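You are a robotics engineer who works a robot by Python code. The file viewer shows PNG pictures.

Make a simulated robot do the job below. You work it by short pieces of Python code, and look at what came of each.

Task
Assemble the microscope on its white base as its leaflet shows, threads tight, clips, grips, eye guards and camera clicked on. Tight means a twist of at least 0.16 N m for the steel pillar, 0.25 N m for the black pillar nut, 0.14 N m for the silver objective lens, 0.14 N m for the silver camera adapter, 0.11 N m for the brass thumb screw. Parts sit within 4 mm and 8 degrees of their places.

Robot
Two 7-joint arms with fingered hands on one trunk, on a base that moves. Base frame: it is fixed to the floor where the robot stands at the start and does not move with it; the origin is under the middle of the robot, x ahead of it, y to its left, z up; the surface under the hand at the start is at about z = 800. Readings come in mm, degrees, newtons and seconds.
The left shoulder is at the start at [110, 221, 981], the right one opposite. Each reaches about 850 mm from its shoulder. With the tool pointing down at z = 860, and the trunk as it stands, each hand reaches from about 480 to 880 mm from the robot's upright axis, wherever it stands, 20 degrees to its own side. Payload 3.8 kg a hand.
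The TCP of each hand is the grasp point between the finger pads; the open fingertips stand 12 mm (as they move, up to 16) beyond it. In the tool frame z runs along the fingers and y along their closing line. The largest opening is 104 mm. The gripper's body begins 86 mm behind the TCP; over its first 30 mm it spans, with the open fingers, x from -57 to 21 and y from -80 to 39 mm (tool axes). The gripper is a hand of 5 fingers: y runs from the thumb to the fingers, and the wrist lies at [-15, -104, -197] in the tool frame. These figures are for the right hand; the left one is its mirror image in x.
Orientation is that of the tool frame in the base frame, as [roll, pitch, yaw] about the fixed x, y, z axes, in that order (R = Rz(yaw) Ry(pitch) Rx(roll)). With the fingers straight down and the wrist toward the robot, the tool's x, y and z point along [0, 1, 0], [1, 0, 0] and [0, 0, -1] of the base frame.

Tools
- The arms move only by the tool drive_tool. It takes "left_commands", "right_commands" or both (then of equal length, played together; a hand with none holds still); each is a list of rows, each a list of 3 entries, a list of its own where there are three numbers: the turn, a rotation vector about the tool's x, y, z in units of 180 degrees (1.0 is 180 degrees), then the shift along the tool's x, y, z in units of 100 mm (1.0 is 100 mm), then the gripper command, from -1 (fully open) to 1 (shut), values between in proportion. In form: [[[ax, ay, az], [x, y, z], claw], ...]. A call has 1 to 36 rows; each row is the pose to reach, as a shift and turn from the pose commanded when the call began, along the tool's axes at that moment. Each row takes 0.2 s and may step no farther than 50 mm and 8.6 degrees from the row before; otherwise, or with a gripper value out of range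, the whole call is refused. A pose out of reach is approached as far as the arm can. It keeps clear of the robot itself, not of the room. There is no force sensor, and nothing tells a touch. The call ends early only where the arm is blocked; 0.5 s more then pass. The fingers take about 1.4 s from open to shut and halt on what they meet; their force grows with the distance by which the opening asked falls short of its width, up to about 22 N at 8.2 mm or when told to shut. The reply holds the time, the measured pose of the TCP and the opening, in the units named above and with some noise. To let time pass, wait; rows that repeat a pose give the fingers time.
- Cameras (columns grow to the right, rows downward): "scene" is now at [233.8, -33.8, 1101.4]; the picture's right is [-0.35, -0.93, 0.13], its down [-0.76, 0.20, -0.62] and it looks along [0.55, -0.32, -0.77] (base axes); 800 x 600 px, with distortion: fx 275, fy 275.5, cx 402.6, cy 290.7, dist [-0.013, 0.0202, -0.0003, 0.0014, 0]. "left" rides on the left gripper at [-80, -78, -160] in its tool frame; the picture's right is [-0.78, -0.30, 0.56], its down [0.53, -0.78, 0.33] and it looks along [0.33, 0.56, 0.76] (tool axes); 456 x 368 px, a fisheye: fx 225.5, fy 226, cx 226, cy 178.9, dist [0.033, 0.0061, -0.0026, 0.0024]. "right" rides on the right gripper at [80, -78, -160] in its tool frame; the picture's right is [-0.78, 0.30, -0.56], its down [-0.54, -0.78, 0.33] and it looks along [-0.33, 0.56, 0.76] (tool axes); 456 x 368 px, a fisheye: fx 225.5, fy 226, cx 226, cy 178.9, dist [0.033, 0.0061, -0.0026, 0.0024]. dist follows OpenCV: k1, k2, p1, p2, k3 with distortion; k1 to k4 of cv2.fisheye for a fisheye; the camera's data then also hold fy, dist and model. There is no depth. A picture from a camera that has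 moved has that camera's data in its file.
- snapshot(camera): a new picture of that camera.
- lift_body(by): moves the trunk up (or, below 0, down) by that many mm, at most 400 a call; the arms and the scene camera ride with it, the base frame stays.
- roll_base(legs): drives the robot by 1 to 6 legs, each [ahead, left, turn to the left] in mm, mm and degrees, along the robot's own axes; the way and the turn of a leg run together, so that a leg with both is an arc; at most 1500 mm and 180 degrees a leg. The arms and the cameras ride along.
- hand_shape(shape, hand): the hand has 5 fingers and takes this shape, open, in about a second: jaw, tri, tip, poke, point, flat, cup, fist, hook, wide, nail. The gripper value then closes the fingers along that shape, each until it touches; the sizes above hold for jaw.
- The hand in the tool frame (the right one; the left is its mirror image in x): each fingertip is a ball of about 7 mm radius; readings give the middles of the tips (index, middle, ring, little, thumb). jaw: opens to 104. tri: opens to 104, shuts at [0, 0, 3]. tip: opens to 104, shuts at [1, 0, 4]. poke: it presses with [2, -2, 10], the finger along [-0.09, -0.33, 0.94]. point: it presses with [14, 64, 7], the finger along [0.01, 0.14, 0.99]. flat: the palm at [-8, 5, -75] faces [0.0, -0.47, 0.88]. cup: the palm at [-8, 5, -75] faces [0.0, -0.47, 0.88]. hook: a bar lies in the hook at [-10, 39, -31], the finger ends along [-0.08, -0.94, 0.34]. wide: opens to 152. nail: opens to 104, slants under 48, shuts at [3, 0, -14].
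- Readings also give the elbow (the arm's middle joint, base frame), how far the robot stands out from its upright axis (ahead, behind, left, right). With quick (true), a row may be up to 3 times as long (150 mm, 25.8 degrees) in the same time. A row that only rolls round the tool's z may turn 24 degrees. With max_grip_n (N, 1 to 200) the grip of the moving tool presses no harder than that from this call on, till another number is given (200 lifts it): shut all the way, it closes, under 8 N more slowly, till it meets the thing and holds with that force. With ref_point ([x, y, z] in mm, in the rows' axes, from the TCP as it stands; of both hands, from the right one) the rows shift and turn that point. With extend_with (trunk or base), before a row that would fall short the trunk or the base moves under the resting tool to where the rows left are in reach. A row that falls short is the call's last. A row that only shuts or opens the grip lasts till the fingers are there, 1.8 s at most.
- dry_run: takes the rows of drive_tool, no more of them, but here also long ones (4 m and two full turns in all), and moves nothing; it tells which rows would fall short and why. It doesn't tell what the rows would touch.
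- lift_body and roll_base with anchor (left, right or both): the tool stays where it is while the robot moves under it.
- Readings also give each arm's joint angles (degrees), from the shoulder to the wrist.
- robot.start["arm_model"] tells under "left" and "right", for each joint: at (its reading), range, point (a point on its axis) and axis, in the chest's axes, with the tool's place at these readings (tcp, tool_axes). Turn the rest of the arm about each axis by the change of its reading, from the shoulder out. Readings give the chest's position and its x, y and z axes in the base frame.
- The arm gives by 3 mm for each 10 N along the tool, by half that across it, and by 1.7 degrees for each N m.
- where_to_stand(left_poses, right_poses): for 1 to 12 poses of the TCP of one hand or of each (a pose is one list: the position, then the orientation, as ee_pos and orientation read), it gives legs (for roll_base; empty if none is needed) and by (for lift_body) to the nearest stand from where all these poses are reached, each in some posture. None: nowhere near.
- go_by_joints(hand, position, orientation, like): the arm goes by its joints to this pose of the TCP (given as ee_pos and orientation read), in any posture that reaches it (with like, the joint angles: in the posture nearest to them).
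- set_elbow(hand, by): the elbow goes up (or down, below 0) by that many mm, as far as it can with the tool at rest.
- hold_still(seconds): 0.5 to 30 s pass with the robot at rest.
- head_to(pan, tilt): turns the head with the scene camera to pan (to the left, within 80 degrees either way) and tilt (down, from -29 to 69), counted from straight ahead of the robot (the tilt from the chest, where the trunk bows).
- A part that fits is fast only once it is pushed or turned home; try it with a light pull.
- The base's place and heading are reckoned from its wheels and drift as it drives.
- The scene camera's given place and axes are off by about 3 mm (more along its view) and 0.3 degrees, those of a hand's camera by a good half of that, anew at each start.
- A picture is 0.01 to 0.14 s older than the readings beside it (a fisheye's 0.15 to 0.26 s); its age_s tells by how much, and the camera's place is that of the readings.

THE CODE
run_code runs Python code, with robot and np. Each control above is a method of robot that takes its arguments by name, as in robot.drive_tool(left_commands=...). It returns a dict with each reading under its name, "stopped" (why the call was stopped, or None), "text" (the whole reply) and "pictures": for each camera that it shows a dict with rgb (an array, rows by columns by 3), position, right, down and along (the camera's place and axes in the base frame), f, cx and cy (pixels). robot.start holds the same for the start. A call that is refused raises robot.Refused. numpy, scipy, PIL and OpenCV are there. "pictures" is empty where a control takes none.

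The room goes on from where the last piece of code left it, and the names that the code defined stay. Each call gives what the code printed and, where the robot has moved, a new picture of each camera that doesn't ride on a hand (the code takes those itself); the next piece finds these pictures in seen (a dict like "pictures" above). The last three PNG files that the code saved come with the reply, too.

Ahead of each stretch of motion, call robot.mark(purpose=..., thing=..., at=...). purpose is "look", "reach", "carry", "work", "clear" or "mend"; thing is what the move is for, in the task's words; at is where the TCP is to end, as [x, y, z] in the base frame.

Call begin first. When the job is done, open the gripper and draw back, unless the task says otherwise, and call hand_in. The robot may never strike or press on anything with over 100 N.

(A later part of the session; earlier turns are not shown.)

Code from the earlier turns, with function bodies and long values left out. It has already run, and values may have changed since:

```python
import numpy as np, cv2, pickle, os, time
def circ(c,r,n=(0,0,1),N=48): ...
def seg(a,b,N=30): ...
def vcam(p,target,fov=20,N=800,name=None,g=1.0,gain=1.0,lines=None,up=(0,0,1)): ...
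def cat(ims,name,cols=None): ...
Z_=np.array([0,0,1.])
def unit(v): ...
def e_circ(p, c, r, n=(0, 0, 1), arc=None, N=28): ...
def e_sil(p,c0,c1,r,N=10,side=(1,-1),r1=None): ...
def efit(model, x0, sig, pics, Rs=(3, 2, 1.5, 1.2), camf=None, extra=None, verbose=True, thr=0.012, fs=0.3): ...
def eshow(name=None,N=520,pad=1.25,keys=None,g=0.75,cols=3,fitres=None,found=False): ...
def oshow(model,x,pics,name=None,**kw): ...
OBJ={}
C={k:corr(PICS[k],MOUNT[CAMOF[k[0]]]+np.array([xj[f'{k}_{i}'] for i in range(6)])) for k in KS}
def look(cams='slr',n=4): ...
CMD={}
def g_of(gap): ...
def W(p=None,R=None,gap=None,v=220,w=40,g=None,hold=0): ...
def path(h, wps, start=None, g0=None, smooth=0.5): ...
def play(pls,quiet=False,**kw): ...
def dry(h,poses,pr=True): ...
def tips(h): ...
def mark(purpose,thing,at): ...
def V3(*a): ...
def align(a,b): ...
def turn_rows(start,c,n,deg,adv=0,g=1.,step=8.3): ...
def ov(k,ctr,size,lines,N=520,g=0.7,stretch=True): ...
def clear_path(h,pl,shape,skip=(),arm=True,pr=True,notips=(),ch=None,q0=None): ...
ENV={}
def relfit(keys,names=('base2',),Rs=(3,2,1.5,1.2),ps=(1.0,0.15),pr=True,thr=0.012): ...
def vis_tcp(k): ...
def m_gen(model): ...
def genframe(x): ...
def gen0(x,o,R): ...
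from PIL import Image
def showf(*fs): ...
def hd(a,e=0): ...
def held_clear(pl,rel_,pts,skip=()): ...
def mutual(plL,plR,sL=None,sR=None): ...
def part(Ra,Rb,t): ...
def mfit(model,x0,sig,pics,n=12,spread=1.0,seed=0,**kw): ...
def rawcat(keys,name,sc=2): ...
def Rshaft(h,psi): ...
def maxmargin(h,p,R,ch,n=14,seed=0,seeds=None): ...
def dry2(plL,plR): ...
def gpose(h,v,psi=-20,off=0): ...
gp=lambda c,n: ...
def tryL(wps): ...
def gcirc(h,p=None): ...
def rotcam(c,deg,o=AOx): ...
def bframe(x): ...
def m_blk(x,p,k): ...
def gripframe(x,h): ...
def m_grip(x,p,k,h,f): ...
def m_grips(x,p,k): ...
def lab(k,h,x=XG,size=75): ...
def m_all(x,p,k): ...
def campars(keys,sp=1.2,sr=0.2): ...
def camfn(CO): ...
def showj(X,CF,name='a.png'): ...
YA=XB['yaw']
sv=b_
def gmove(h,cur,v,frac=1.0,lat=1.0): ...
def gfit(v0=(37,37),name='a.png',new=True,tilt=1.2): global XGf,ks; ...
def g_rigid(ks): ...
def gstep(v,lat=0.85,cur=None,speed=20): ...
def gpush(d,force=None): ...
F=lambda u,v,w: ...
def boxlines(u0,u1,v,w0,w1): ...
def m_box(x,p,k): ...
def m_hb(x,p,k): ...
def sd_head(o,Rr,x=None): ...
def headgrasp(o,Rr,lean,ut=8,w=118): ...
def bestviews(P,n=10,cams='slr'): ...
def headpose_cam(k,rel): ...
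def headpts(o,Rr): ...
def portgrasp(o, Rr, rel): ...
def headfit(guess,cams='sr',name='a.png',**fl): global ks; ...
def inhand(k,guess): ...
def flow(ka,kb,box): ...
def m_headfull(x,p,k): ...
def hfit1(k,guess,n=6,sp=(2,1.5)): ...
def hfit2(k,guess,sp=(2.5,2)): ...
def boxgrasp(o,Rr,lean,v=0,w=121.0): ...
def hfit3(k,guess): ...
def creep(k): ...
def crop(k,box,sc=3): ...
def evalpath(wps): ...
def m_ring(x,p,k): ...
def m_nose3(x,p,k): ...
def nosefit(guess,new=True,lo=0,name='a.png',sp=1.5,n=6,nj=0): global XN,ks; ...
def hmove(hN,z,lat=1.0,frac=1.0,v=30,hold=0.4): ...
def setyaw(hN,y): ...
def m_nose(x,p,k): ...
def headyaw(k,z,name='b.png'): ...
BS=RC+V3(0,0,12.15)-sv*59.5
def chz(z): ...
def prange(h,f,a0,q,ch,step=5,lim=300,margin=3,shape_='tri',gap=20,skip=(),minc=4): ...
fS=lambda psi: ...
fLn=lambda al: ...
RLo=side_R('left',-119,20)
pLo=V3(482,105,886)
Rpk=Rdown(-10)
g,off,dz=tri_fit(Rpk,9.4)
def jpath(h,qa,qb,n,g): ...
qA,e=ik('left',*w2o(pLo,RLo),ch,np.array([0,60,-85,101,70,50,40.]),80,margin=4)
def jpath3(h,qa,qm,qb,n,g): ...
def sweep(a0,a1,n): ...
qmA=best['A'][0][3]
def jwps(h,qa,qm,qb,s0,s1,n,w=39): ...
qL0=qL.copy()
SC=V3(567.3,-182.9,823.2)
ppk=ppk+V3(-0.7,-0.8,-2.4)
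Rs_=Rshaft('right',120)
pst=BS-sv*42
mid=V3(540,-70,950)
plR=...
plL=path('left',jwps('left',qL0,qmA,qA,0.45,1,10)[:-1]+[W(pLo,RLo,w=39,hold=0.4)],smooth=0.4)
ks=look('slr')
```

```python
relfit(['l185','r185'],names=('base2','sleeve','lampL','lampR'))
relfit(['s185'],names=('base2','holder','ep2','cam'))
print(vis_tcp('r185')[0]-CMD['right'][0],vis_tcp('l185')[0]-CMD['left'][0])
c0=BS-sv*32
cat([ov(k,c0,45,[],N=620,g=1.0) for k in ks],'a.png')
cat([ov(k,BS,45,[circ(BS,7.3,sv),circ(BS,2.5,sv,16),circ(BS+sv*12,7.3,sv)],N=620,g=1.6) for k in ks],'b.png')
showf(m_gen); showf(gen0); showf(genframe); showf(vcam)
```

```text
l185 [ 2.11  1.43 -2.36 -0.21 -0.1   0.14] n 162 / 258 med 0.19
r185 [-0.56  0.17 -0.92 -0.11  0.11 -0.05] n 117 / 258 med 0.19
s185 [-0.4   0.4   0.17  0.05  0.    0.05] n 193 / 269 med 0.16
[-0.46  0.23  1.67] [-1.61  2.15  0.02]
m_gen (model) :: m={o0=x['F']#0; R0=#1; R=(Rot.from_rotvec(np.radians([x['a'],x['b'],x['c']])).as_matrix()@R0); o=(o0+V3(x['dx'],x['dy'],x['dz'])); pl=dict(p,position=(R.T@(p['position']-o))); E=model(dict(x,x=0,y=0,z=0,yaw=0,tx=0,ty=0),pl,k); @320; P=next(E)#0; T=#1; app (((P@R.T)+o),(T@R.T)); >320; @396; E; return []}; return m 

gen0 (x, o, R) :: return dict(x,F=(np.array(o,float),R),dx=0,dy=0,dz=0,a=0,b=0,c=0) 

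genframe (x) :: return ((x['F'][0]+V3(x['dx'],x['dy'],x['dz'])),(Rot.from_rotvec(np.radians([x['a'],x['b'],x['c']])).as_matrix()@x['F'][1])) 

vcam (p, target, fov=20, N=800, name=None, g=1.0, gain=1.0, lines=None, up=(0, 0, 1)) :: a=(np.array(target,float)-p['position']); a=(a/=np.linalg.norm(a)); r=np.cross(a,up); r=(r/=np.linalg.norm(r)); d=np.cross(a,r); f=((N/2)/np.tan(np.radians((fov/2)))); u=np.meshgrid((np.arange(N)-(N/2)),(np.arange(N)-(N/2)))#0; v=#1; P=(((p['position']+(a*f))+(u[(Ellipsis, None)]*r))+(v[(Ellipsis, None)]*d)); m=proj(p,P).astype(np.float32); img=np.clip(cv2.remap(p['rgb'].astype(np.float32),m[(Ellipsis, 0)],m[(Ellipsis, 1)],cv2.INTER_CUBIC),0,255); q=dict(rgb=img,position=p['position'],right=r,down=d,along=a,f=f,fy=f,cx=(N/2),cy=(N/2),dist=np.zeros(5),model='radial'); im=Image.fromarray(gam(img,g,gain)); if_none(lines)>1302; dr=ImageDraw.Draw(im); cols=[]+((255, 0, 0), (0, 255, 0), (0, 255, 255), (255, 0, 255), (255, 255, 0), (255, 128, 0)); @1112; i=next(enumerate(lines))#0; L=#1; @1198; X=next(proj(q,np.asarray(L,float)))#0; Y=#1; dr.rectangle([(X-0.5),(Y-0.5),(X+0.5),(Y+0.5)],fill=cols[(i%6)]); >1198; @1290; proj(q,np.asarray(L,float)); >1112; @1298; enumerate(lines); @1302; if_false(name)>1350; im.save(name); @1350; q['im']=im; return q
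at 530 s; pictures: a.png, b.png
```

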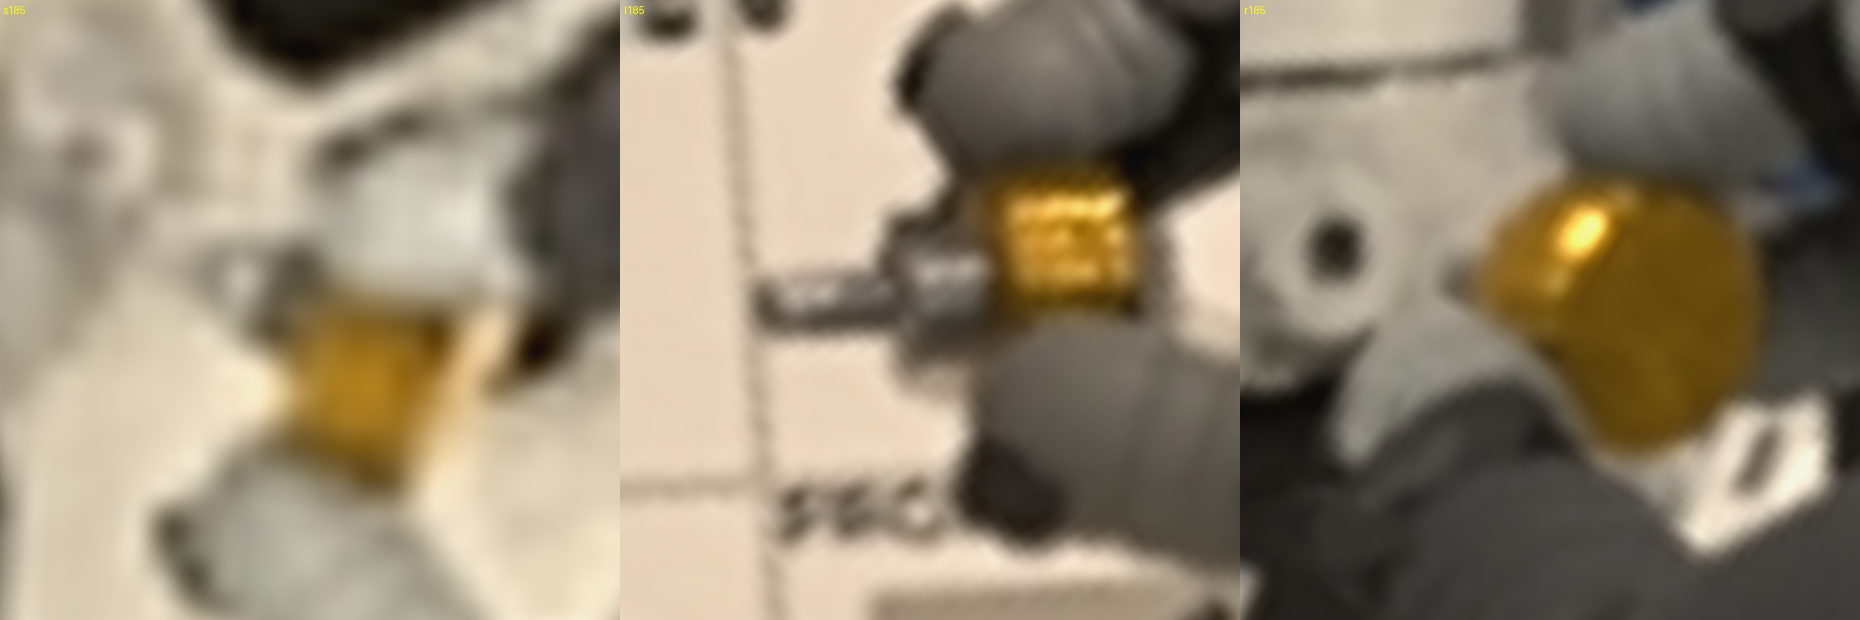

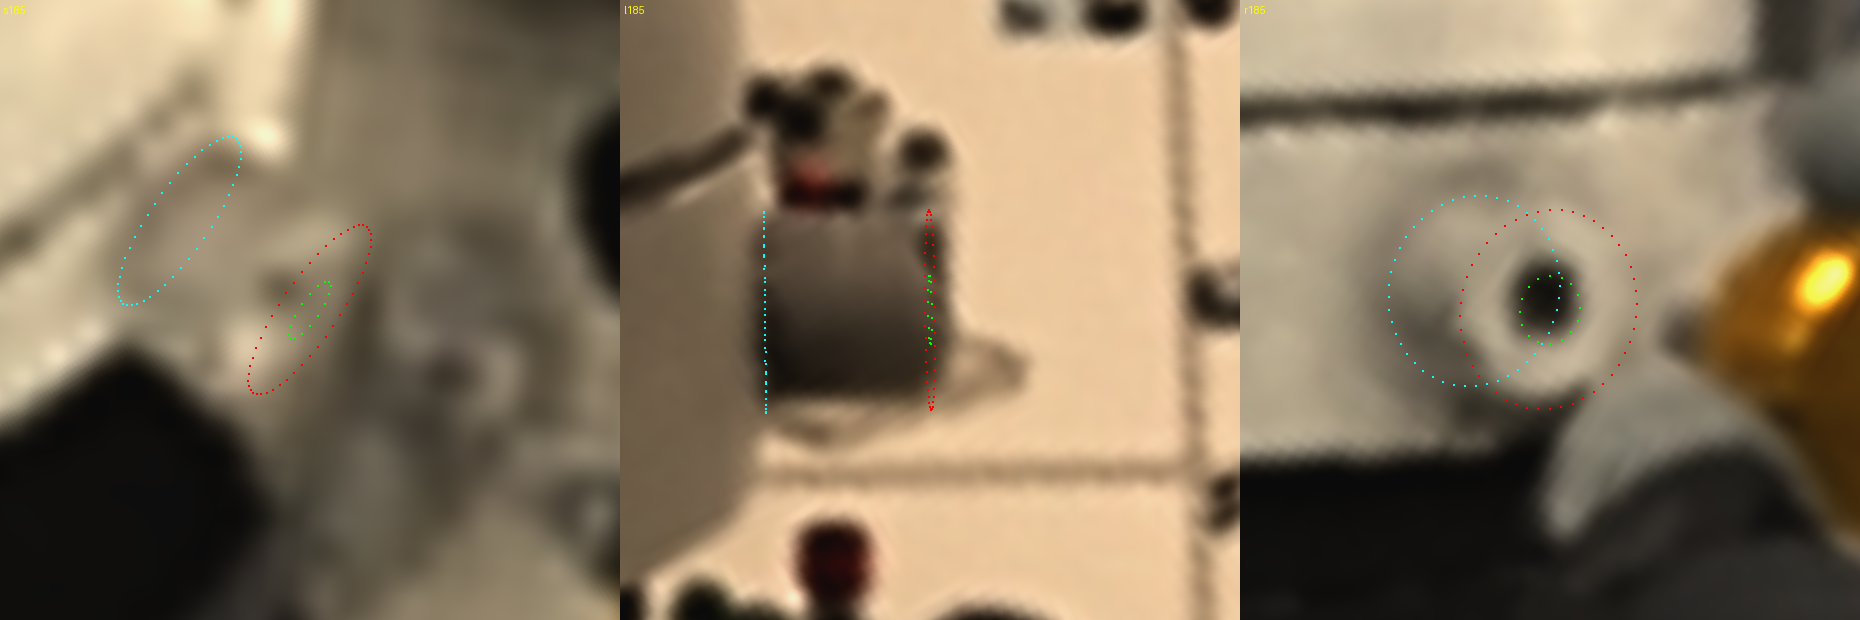

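```python
fv=hd(YA)
def sc_frame(x):
    n=unit(sv+np.tan(np.radians(x['tf']))*fv+np.tan(np.radians(x['tz']))*Z_)
    t=BS+sv*x['a']+fv*x['f']+Z_*x['z']
    return t,n
def m_screw(x,p,k):
    t,n=sc_frame(x); E=[]
    u=t-n*x['Ls']; hb=t-n*(x['Ls']+x['Lc']); ht=hb-n*x['Lh']
    if k[0]=='l':
        a0=x.get('a0',1.0)
        if a0<x['Ls']-2: E.append(e_sil(p,t-n*a0,u+n*1.2,x['rs'],N=7))
        if a0<=1: E.append(e_circ(p,t,x['rs'],n,arc=(-30,30),N=6))
        E.append(e_circ(p,hb,x['rh'],n,arc=x.get('lb',(-25,15)),N=12))
        E.append(e_circ(p,ht,x['rh'],n,arc=x.get('lt',(-25,15)),N=12))
    if k[0]=='r':
        E.append(e_circ(p,ht,x['rh'],n,arc=x.get('rt',(130,275)),N=30))
        E.append(e_circ(p,hb,x['rh'],n,arc=x.get('rb',(-25,55)),N=20))
    return E
x0=dict(a=-19,f=0,z=0,tf=0,tz=-2,Ls=10,Lc=7.5,Lh=10,rs=2,rh=9.4)
oshow(m_screw,x0,{k:C[k] for k in ['l185','r185']},'a.png',N=600,pad=1.8)
```

```text
at 530 s; pictures: a.png
```

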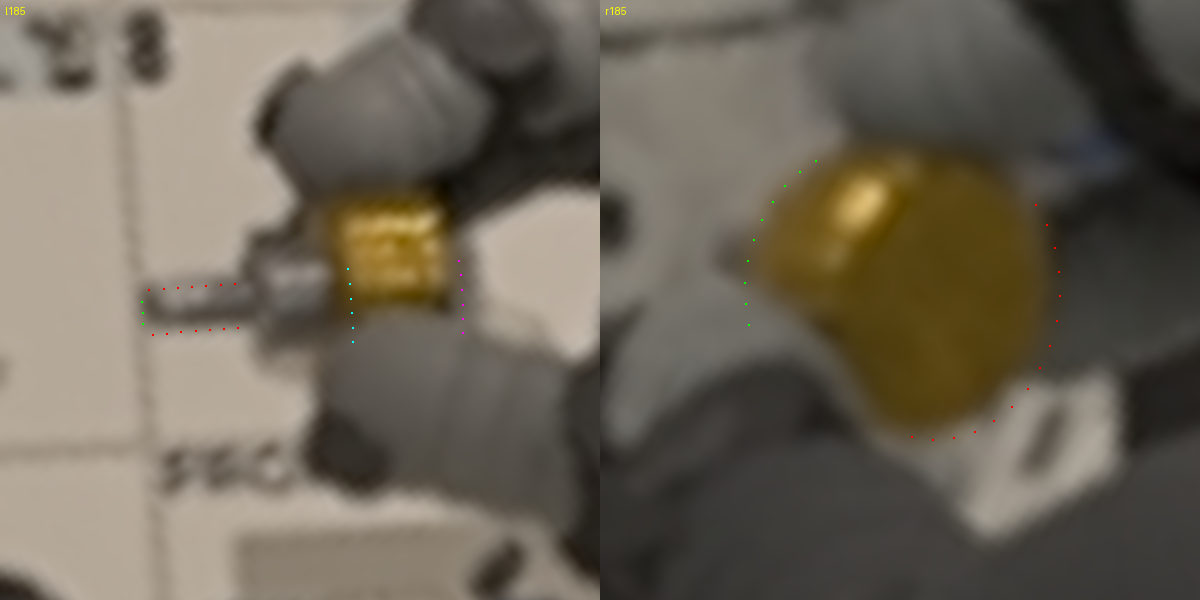

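```python
def m_screw(x,p,k):
    t,n=sc_frame(x); E=[]
    u=t-n*x['Ls']; hb=t-n*(x['Ls']+x['Lc']); ht=hb-n*x['Lh']
    if k[0]=='l':
        a0=x.get('a0',1.0)
        if a0<x['Ls']-2: E.append(e_sil(p,t-n*a0,u+n*1.2,x['rs'],N=7))
        if a0<=1: E.append(e_circ(p,t,x['rs'],n,arc=(-30,30),N=6))
        E.append(e_circ(p,hb,x['rh'],n,arc=x.get('lb',(-35,0)),N=12))
        E.append(e_circ(p,ht,x['rh'],n,arc=x.get('lt',(-35,0)),N=12))
    if k[0]=='r':
        E.append(e_circ(p,ht,x['rh'],n,arc=x.get('rt',(150,285)),N=30))
        E.append(e_circ(p,hb,x['rh'],n,arc=x.get('rb',(-65,5)),N=20))
        if x.get('rtip',1): E.append(e_circ(p,t,x['rs'],n,arc=(-50,20),N=10))
    return E
x0=dict(a=-19.3,f=0,z=0.6,tf=0,tz=-2,Ls=10,Lc=6,Lh=10.5,rs=2,rh=9)
xs=mfit(m_screw,x0,dict(a=1,f=1.5,z=1,tf=3,tz=3,Lc=1.5,Lh=1,rs=0.3,rh=0.5),{k:C[k] for k in ['l185','r185']},n=8,spread=0.5)
ims=eshow(None,N=600,pad=1.8)
def g_screw(x):
    t,n=sc_frame(x); u=t-n*x['Ls']; hb=t-n*(x['Ls']+x['Lc']); ht=hb-n*x['Lh']
    return [circ(t,x['rs'],n,12),circ(u,4.3,n,16),circ(hb,x['rh'],n,30),circ(ht,x['rh'],n,30),seg(t,ht,12)]
ims.append(ov('s185',c0,45,g_screw(xs),N=600,g=1.0))
cat(ims,'a.png')
```

```text
a=-18.77±0.16 f=-1.18±0.20 z=0.68±0.13 tf=-3.87±0.78 tz=-0.34±0.56 Lc=7.87±0.28 Lh=9.60±0.25 rs=2.38±0.09 rh=8.93±0.14
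   {'l185': (29, 29, 0.08), 'r185': (25, 30, 0.13)}
score (51, 59)
at 530 s; pictures: a.png
```

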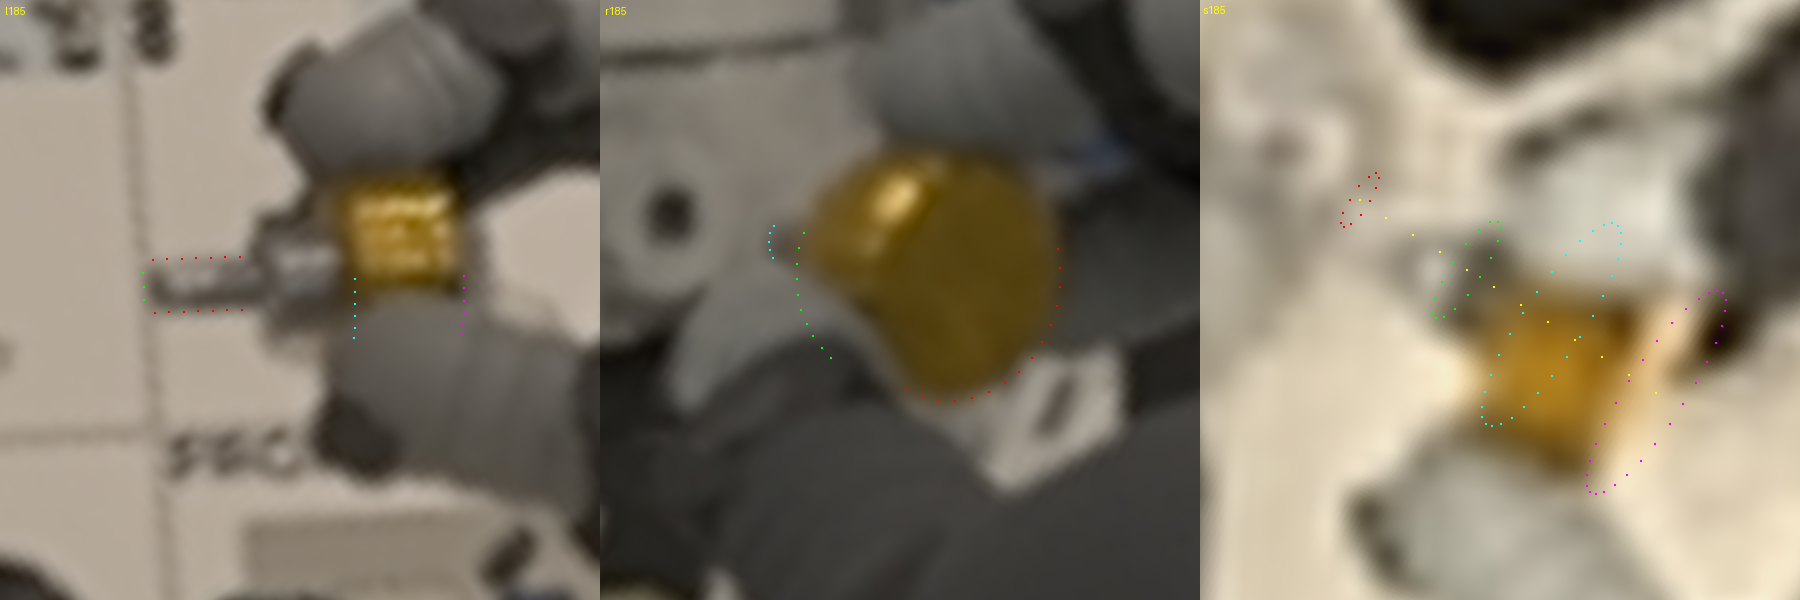

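```python
x0=dict(xs,lb=(0,35),lt=(0,35),rb=(-3,60),Lc=6.5,Lh=10.5,f=-0.5,tf=-2)
xs=mfit(m_screw,x0,dict(a=1,f=1.5,z=1,tf=3,tz=3,Lc=1.5,Lh=1,rs=0.3,rh=0.5),{k:C[k] for k in ['l185','r185']},n=8,spread=0.5)
ims=eshow(None,N=600,pad=1.8)
ims.append(ov('s185',c0,45,g_screw(xs),N=600,g=1.0))
def m_boss(x,p,k):
    b=BS+sv*x['ba']+fv*x['bf']+Z_*x['bz']; E=[]
    if k[0]=='l' and int(k[1:])>180:
        E.append(e_sil(p,b+sv*1,b+sv*6,x['rb_'],N=6,side=x.get('bside',(1,-1))))
        E.append(e_circ(p,b,x['rb_'],sv,arc=(-110,-45),N=10)); E.append(e_circ(p,b,x['rb_'],sv,arc=(45,110),N=10))
    else:
        E.append(e_circ(p,b,x['rhole'],sv,N=16))
    return E
xb=efit(m_boss,dict(ba=-0.6,bf=0,bz=0.4,rb_=7,rhole=2.6),dict(ba=1,bf=1,bz=1,rb_=0.5,rhole=0.5),{k:C[k] for k in ['l185','r185']})
ims+=eshow(None,N=600,pad=2.0)
cat(ims,'a.png',3)
```

```text
a=-18.70±0.16 f=-1.19±0.21 z=0.69±0.13 tf=-1.64±0.82 tz=0.20±0.50 Lc=6.06±0.25 Lh=10.35±0.19 rs=2.39±0.09 rh=8.98±0.09
   {'l185': (29, 29, 0.04), 'r185': (30, 30, 0.15)}
score (57, 59)
ba=-0.88±0.15 bf=1.03±0.15 bz=0.81±0.08 rb_=6.94±0.10 rhole=2.46±0.09
   {'l185': (20, 22, 0.15), 'r185': (16, 16, 0.11)}
at 530 s; pictures: a.png
```

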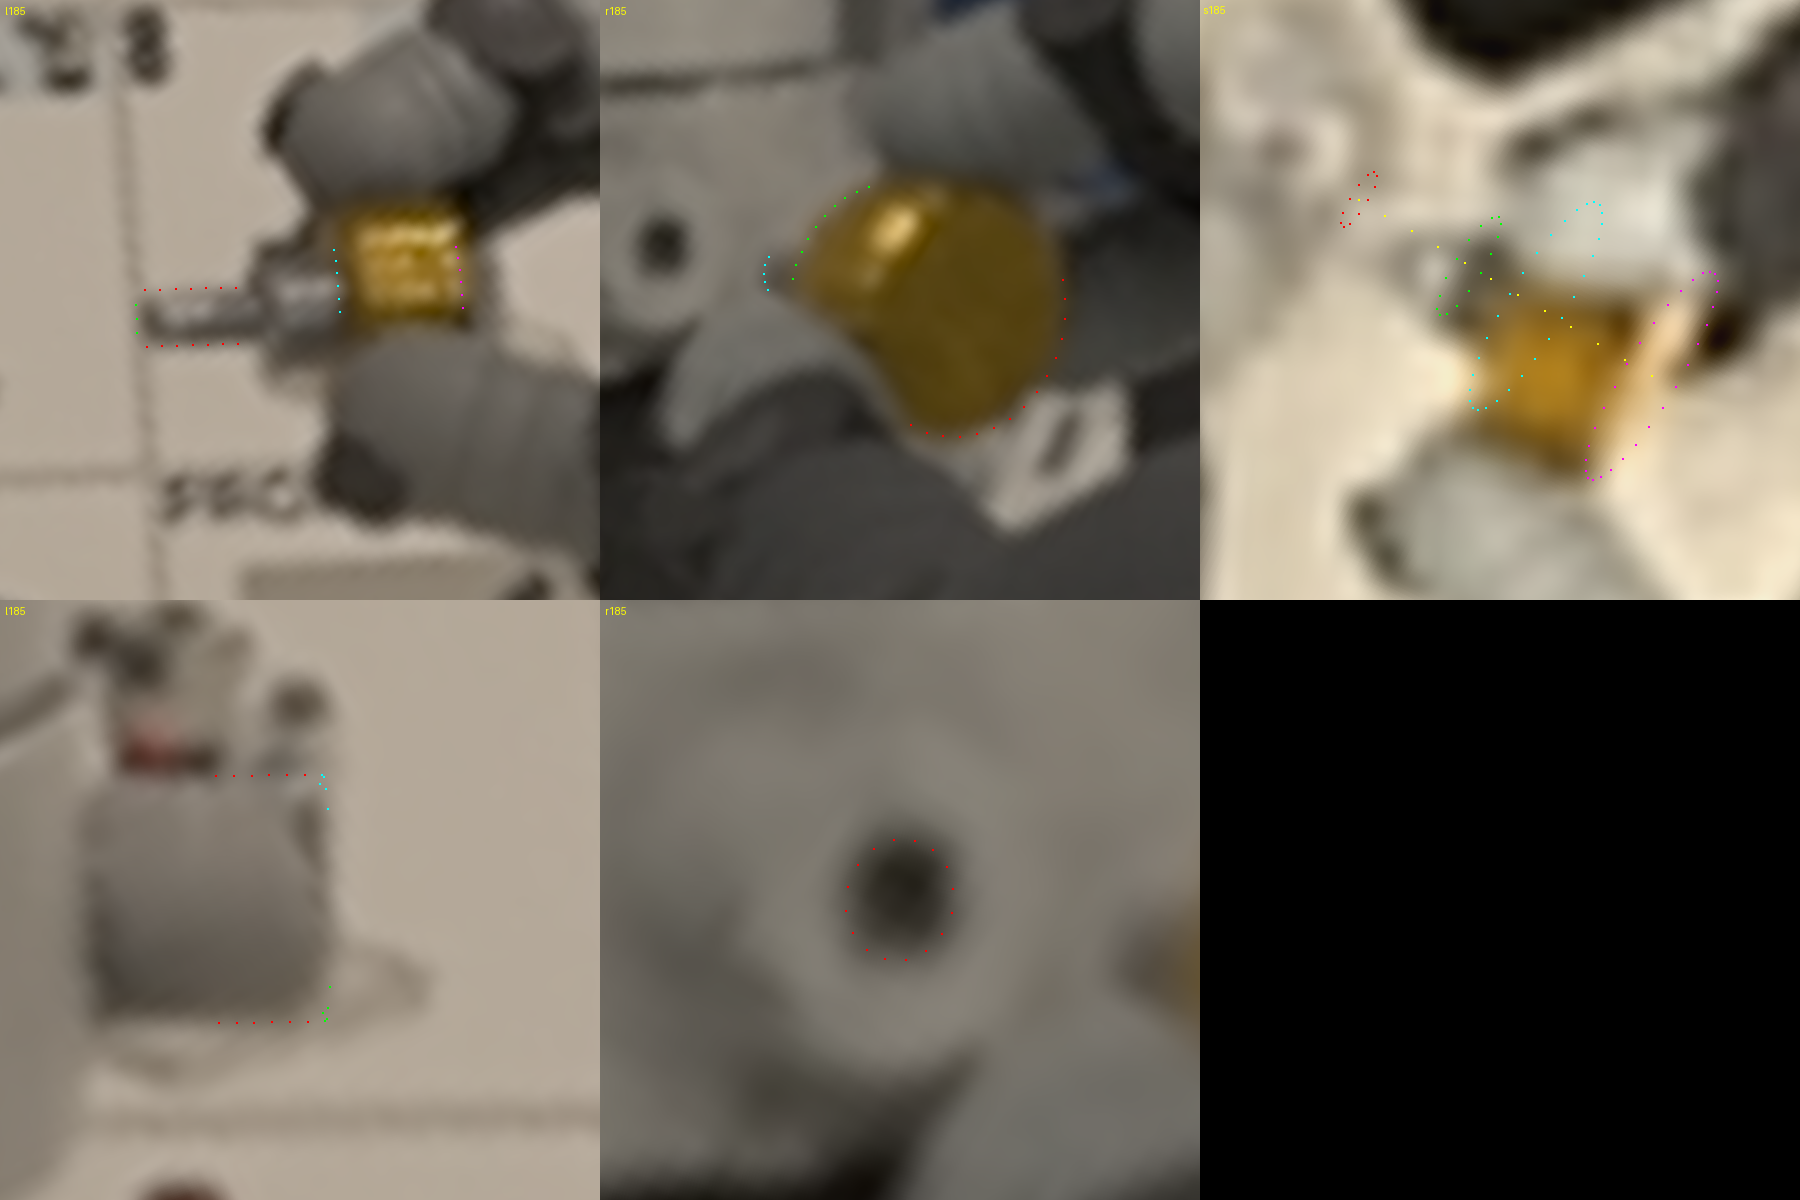

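```python
B0=BS+sv*xb['ba']+fv*xb['bf']+Z_*xb['bz']
t,n=sc_frame(xs)
p,R=CMD['right']; Q=align(n,sv)
tgt=B0-sv*3-fv*0.2
p2=tgt+Q@(p-t); R2=Q@R
print(p2-p)
play({'right':path('right',[W(p2,R2,v=40,hold=0.5)],smooth=0.3)})
ks=look('slr',n=6); relfit(ks[1:],names=('base2','sleeve','lampL','lampR')); relfit(ks[:1],names=('base2','holder','ep2','cam'))
print(vis_tcp(ks[2])[0]-CMD['right'][0])
x0=dict(xs,a=-3.9,f=0.8,z=0.8,tf=0,tz=0)
x2=mfit(m_screw,x0,dict(a=1,f=1.5,z=1,tf=2,tz=2),{k:C[k] for k in ks[1:]},n=8,spread=0.5)
cat([ov(k,BS-sv*8,50,g_screw(x2)+[circ(B0,7,sv,30),circ(B0,2.5,sv,12)],N=600,g=1.0) for k in ks]+[ov(k,BS-sv*8,50,[],N=600,g=1.0) for k in ks],'a.png',3)
```

```text
[10.01 10.97  0.2 ]
r t 531.4 p [592.37  59.29 965.79] z [0.721, 0.693, -0.001] yaw -46.1 err [-1.87 -0.25  1.01] [ 0.17 -0.04 -0.12] gap 11.5 q [1, 9, -52, 68, 0, 46, 71] elb [118, -42, 1081]
l186 [ 1.94  1.96 -2.28 -0.17 -0.06  0.01] n 157 / 258 med 0.18
r186 [ 0.29 -0.49 -0.24  0.01  0.06 -0.17] n 90 / 258 med 0.28
s186 [-0.27  0.32  0.28  0.05  0.01  0.06] n 190 / 269 med 0.16
[-1.46  0.32  1.5 ]
a=-4.88±0.14 f=1.45±0.16 z=0.90±0.11 tf=-1.38±0.63 tz=0.35±0.43
   {'l186': (27, 29, 0.17), 'r186': (30, 30, 0.14)}
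score (52, 59)
at 531 s; pictures: scene, a.png
```

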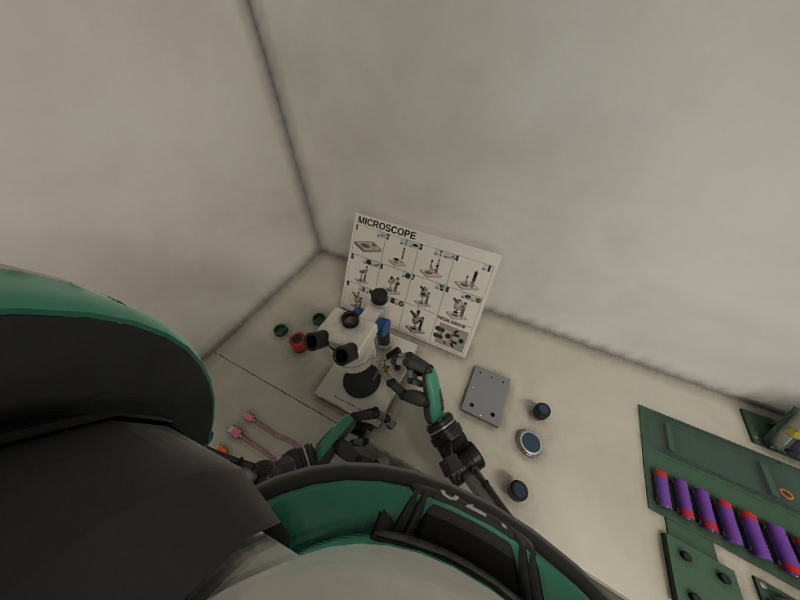

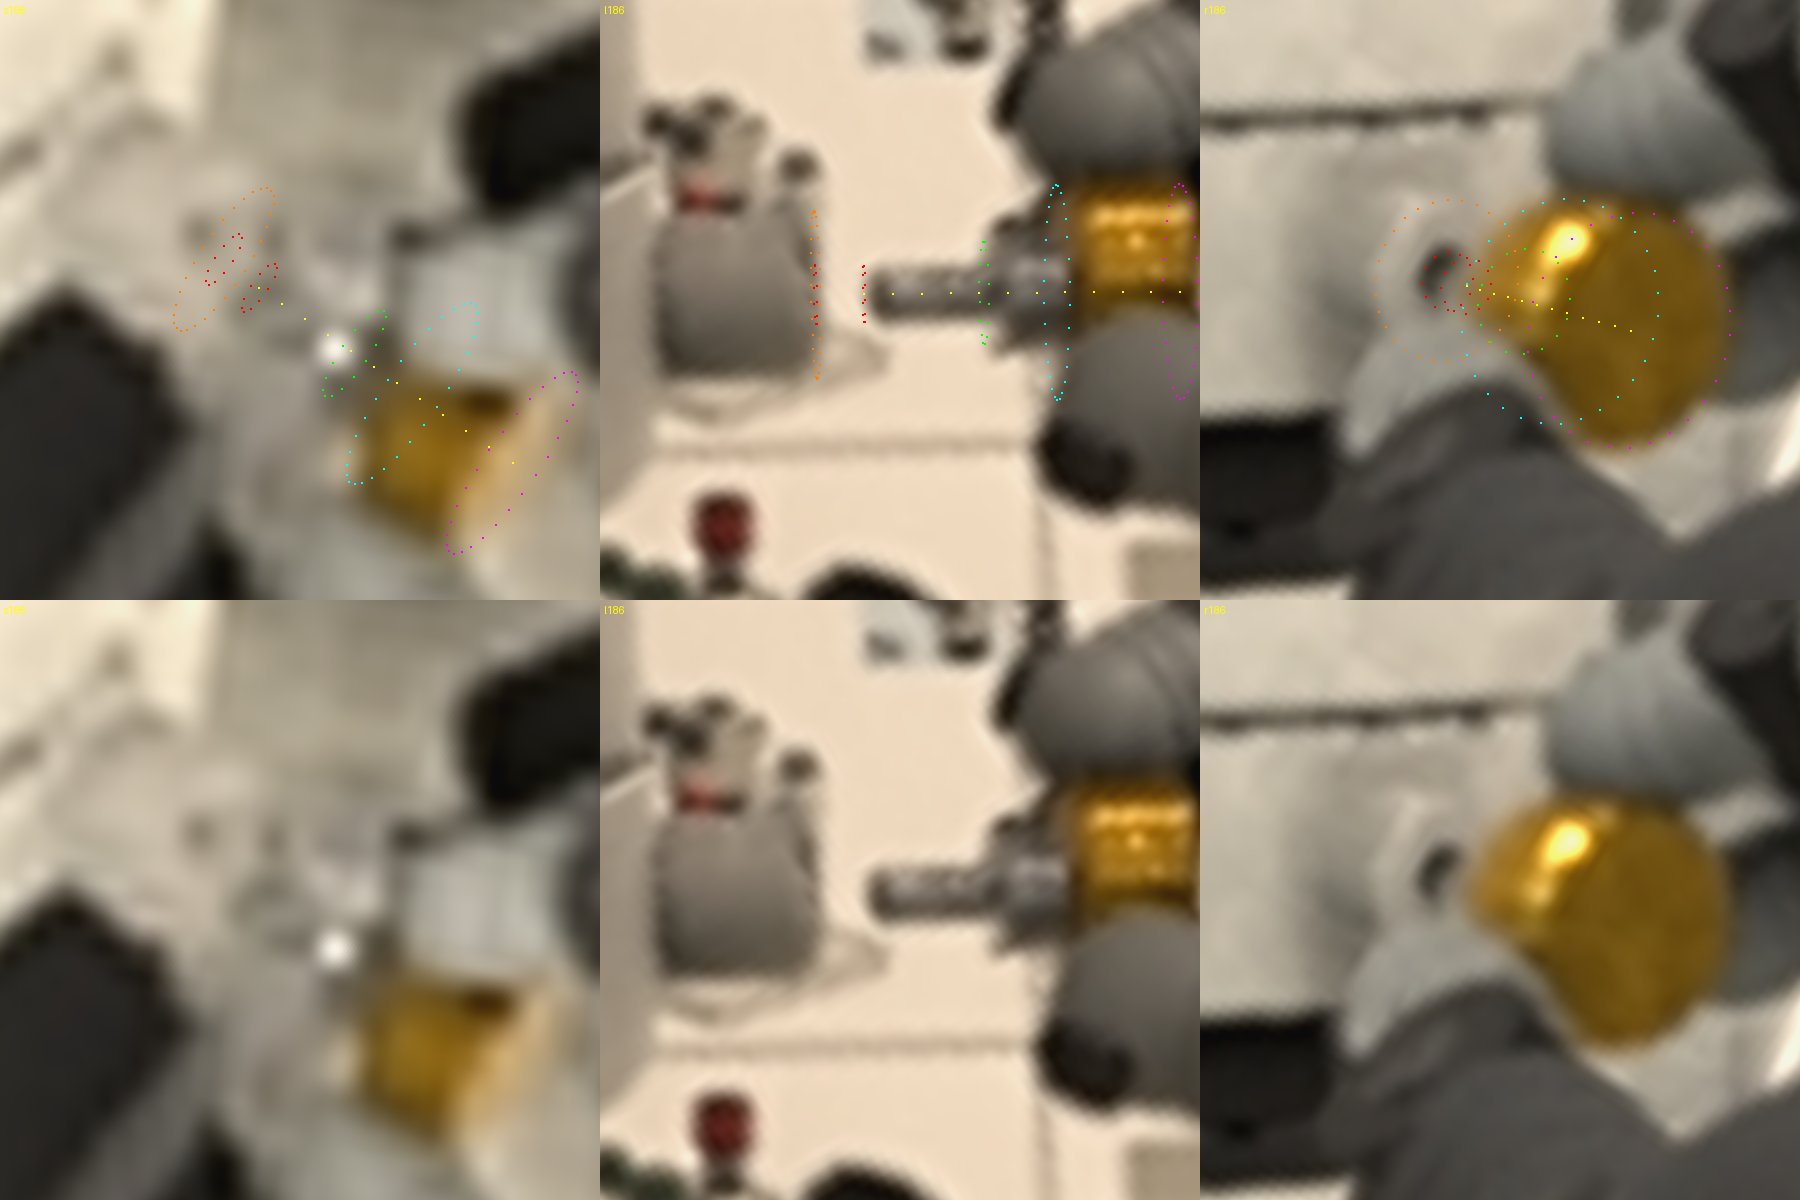

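```python
mark('work','brass thumb screw',CMD['right'][0]+sv*8)
def sc_meas(show=True,guess=None):
    global x2
    ks=look('lr',n=4); relfit(ks[:1],names=('base2','sleeve','lampL','lampR'),pr=False)
    x0=dict(x2,a=guess if guess is not None else x2['a'],rtip=0); x0['a0']=max(1.0,x0['a']-xb['ba']+2)
    x2=efit(m_screw,x0,dict(a=2,z=1,tz=2),{ks[0]:C[ks[0]]},verbose=False)
    print('tip depth %.2f z %.2f tz %.1f'%(x2['a']-xb['ba'],x2['z'],x2['tz']))
    if show: cat([ov(ks[0],BS-sv*8,50,g_screw(x2)+[circ(B0,7,sv,30)],N=600,g=1.0),ov(ks[0],BS-sv*8,50,[],N=600,g=1.0),ov(ks[1],BS-sv*8,50,[],N=600,g=1.0)],'a.png')
    return ks
p,R=CMD['right']
play({'right':path('right',[W(p+sv*7,R,v=15,hold=0.4)],smooth=0.2)}); print(tips('right')[[0,1,4]])
sc_meas(guess=x2['a']+6.5)
```

```text
r t 532.7 p [596.95  63.71 966.29] z [0.72, 0.693, 0.0] yaw -46.1 err [-2.47 -0.55  1.51] [ 0.13 -0.14 -0.1 ] gap 11.7 q [1, 8, -52, 68, 0, 45, 71] elb [122, -36, 1083]
[[  9.   10.7   4.1]
 [ -8.5  12.5   4.4]
 [ -0.2 -14.4   2.2]]
tip depth 2.48 z 1.15 tz -0.2
at 533 s; pictures: scene, a.png
```

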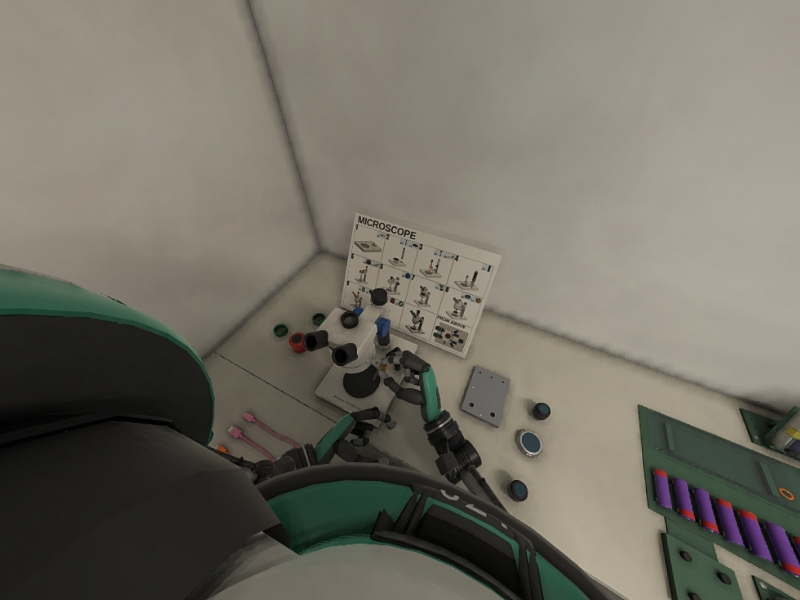

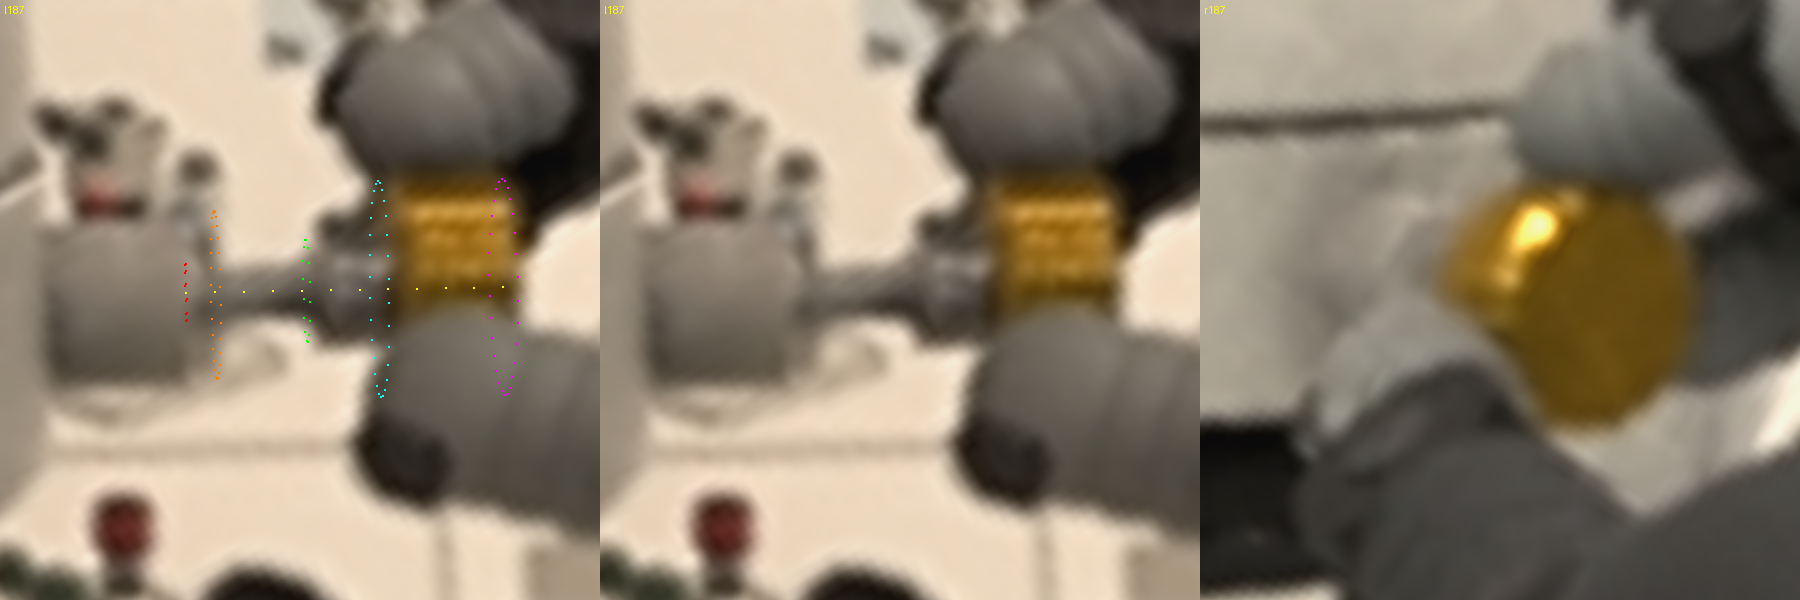

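```python
showf(flow)
a=C['l186']['rgb'].astype(float); b=C['l187']['rgb'].astype(float)
d=np.clip(128+3*(b-a),0,255).astype(np.uint8)
im=Image.fromarray(d).resize((456*3,368*3),Image.BICUBIC); im.save('a.png')
cat([ov(k,BS+sv*10,70,[],N=600,g=1.0) for k in ('l185','l186','l187')],'b.png')
```

```text
flow (ka, kb, box) :: a=cv2.cvtColor(np.clip(C[ka]['rgb'],0,255).astype(np.float32),cv2.COLOR_RGB2GRAY); b=cv2.cvtColor(np.clip(C[kb]['rgb'],0,255).astype(np.float32),cv2.COLOR_RGB2GRAY); x0=box#0; y0=#1; x1=#2; y1=#3; Wm=np.eye(2,3,dtype=np.float32); Wm[(:,2)]=(x0,y0); cc=cv2.findTransformECC(a[(y0:y1,x0:x1)],b,Wm,cv2.MOTION_TRANSLATION,(3, 100, 1e-06),None,1)#0; Wm=#1; return (Wm[(:,2)]-(x0,y0)).round(2)
at 533 s; pictures: a.png, b.png
```

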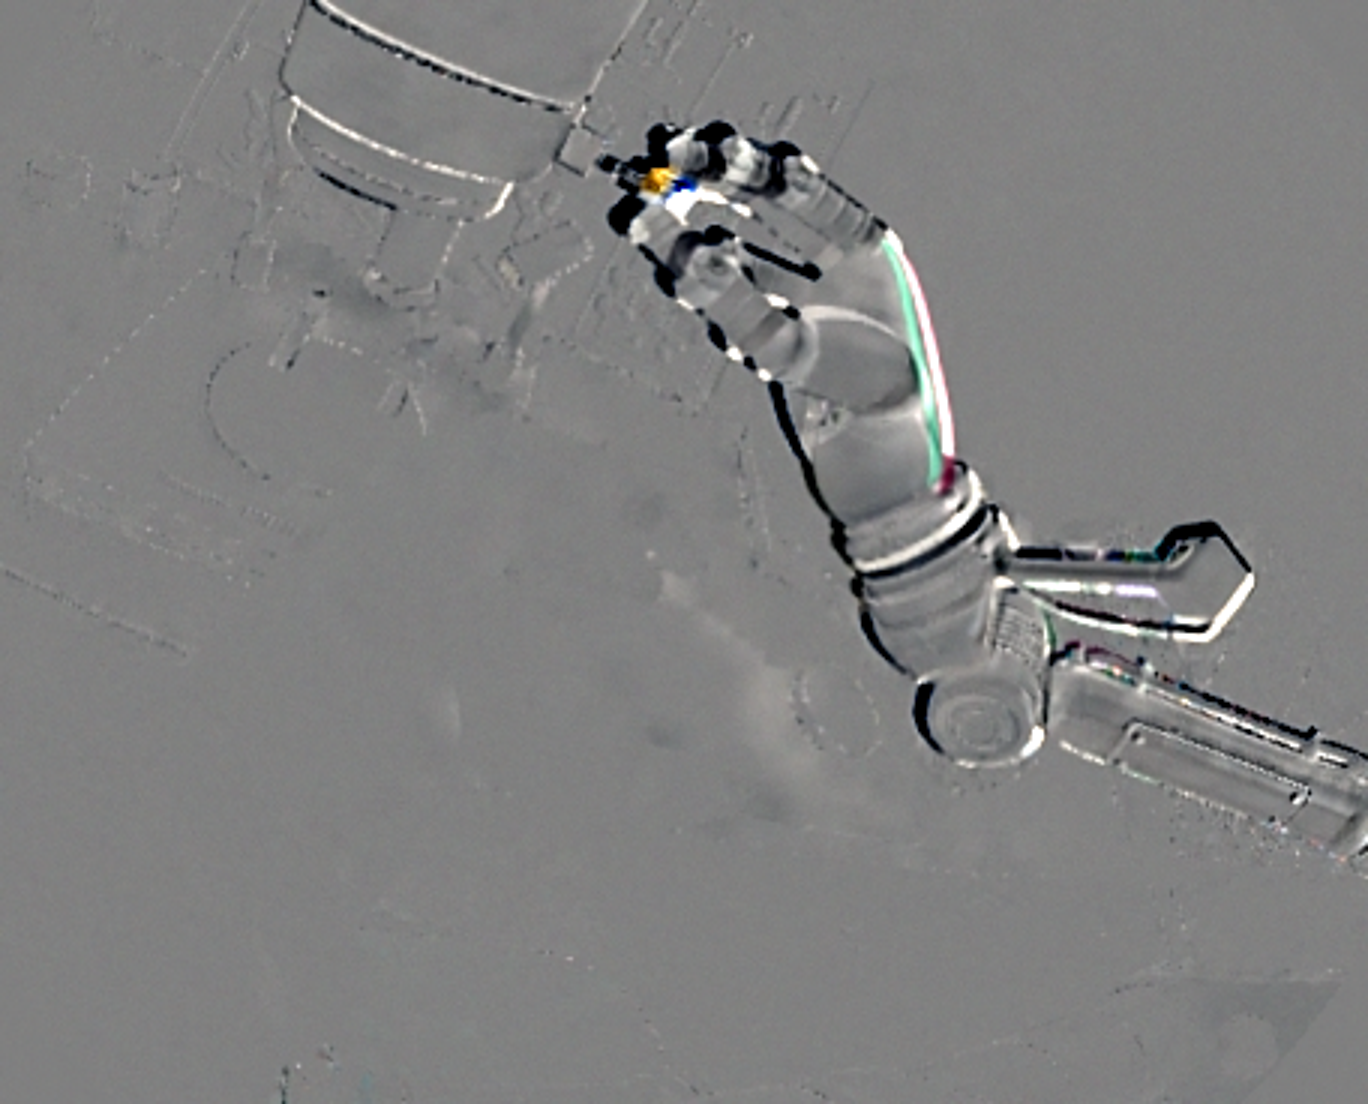

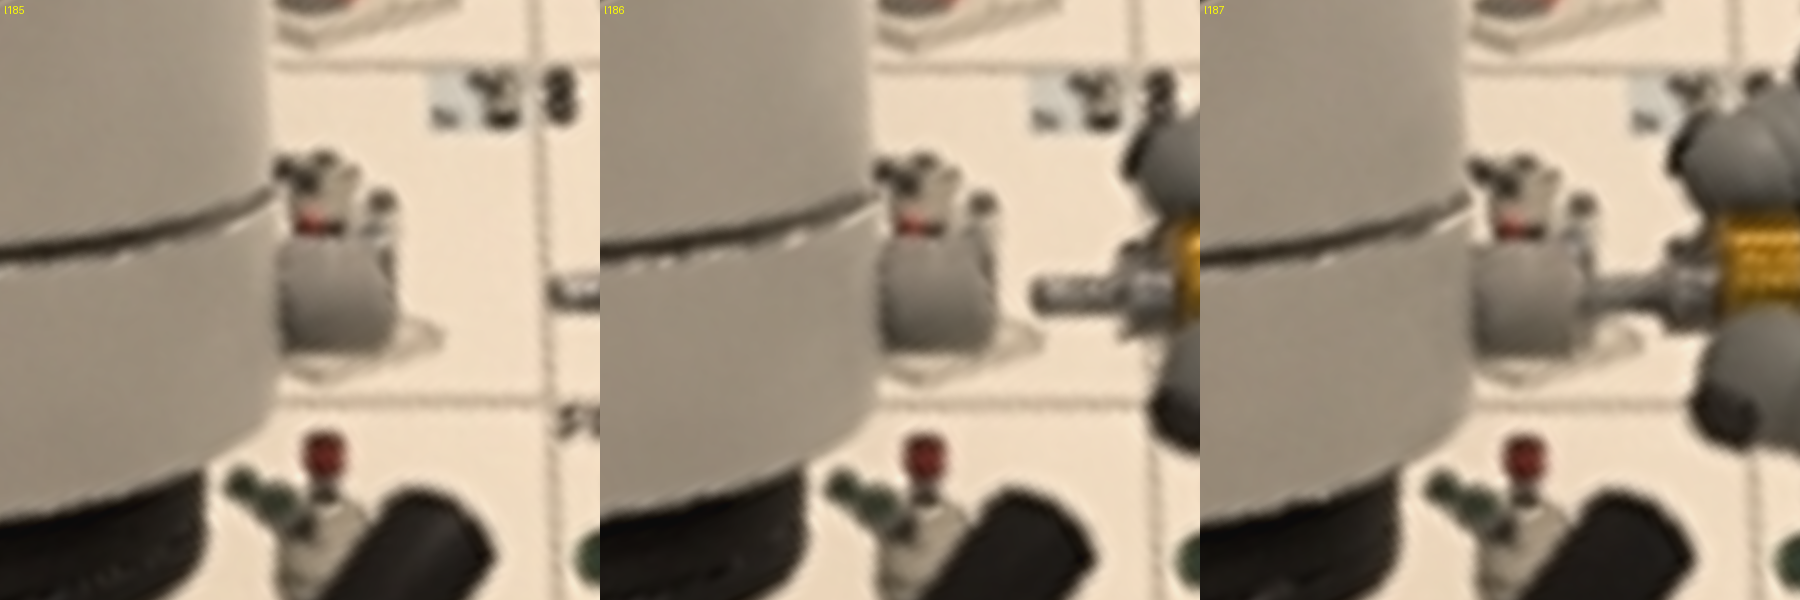

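```python
pv,Rv=vis_tcp('r186')
xx=dict(x2,a=-4.88,f=1.1,z=0.9,tf=-0.7,tz=0.2); t,n=sc_frame(xx)
relS=(Rv.T@(t-n*21-pv),Rv.T@n); print(relS)
p,R=CMD['right']; cS=p+R@relS[0]
rows=turn_rows((p,R),cS,sv,83,adv=0.4)
play({'right':rows+rows[-1:]}); print(tips('right')[[0,1,4]])
sc_meas(guess=x2['a']+0.3); print(flow('l186',ks_[0],(100,10,190,70)) if (ks_:=[k for k in C if k[0]=='l' and k!='tmp'][-1:]) else '')
```

```text
(array([-1.39,  0.67,  2.17]), array([-0.01,  0.04,  1.  ]))
r t 535.7 p [599.25  62.92 966.89] z [0.733, 0.68, 0.026] yaw -45.1 err [-1.76 -0.18  1.67] [-0.14 -0.01  0.09] gap 11.7 q [-5, 15, -48, 101, 32, -27, 108] elb [76, -47, 1088]
[[  9.   10.7   4.1]
 [ -8.5  12.5   4.4]
 [ -0.2 -14.4   2.2]]
tip depth 2.48 z 1.18 tz 0.2
[-0.59 -0.54]
at 536 s; pictures: scene, a.png
```

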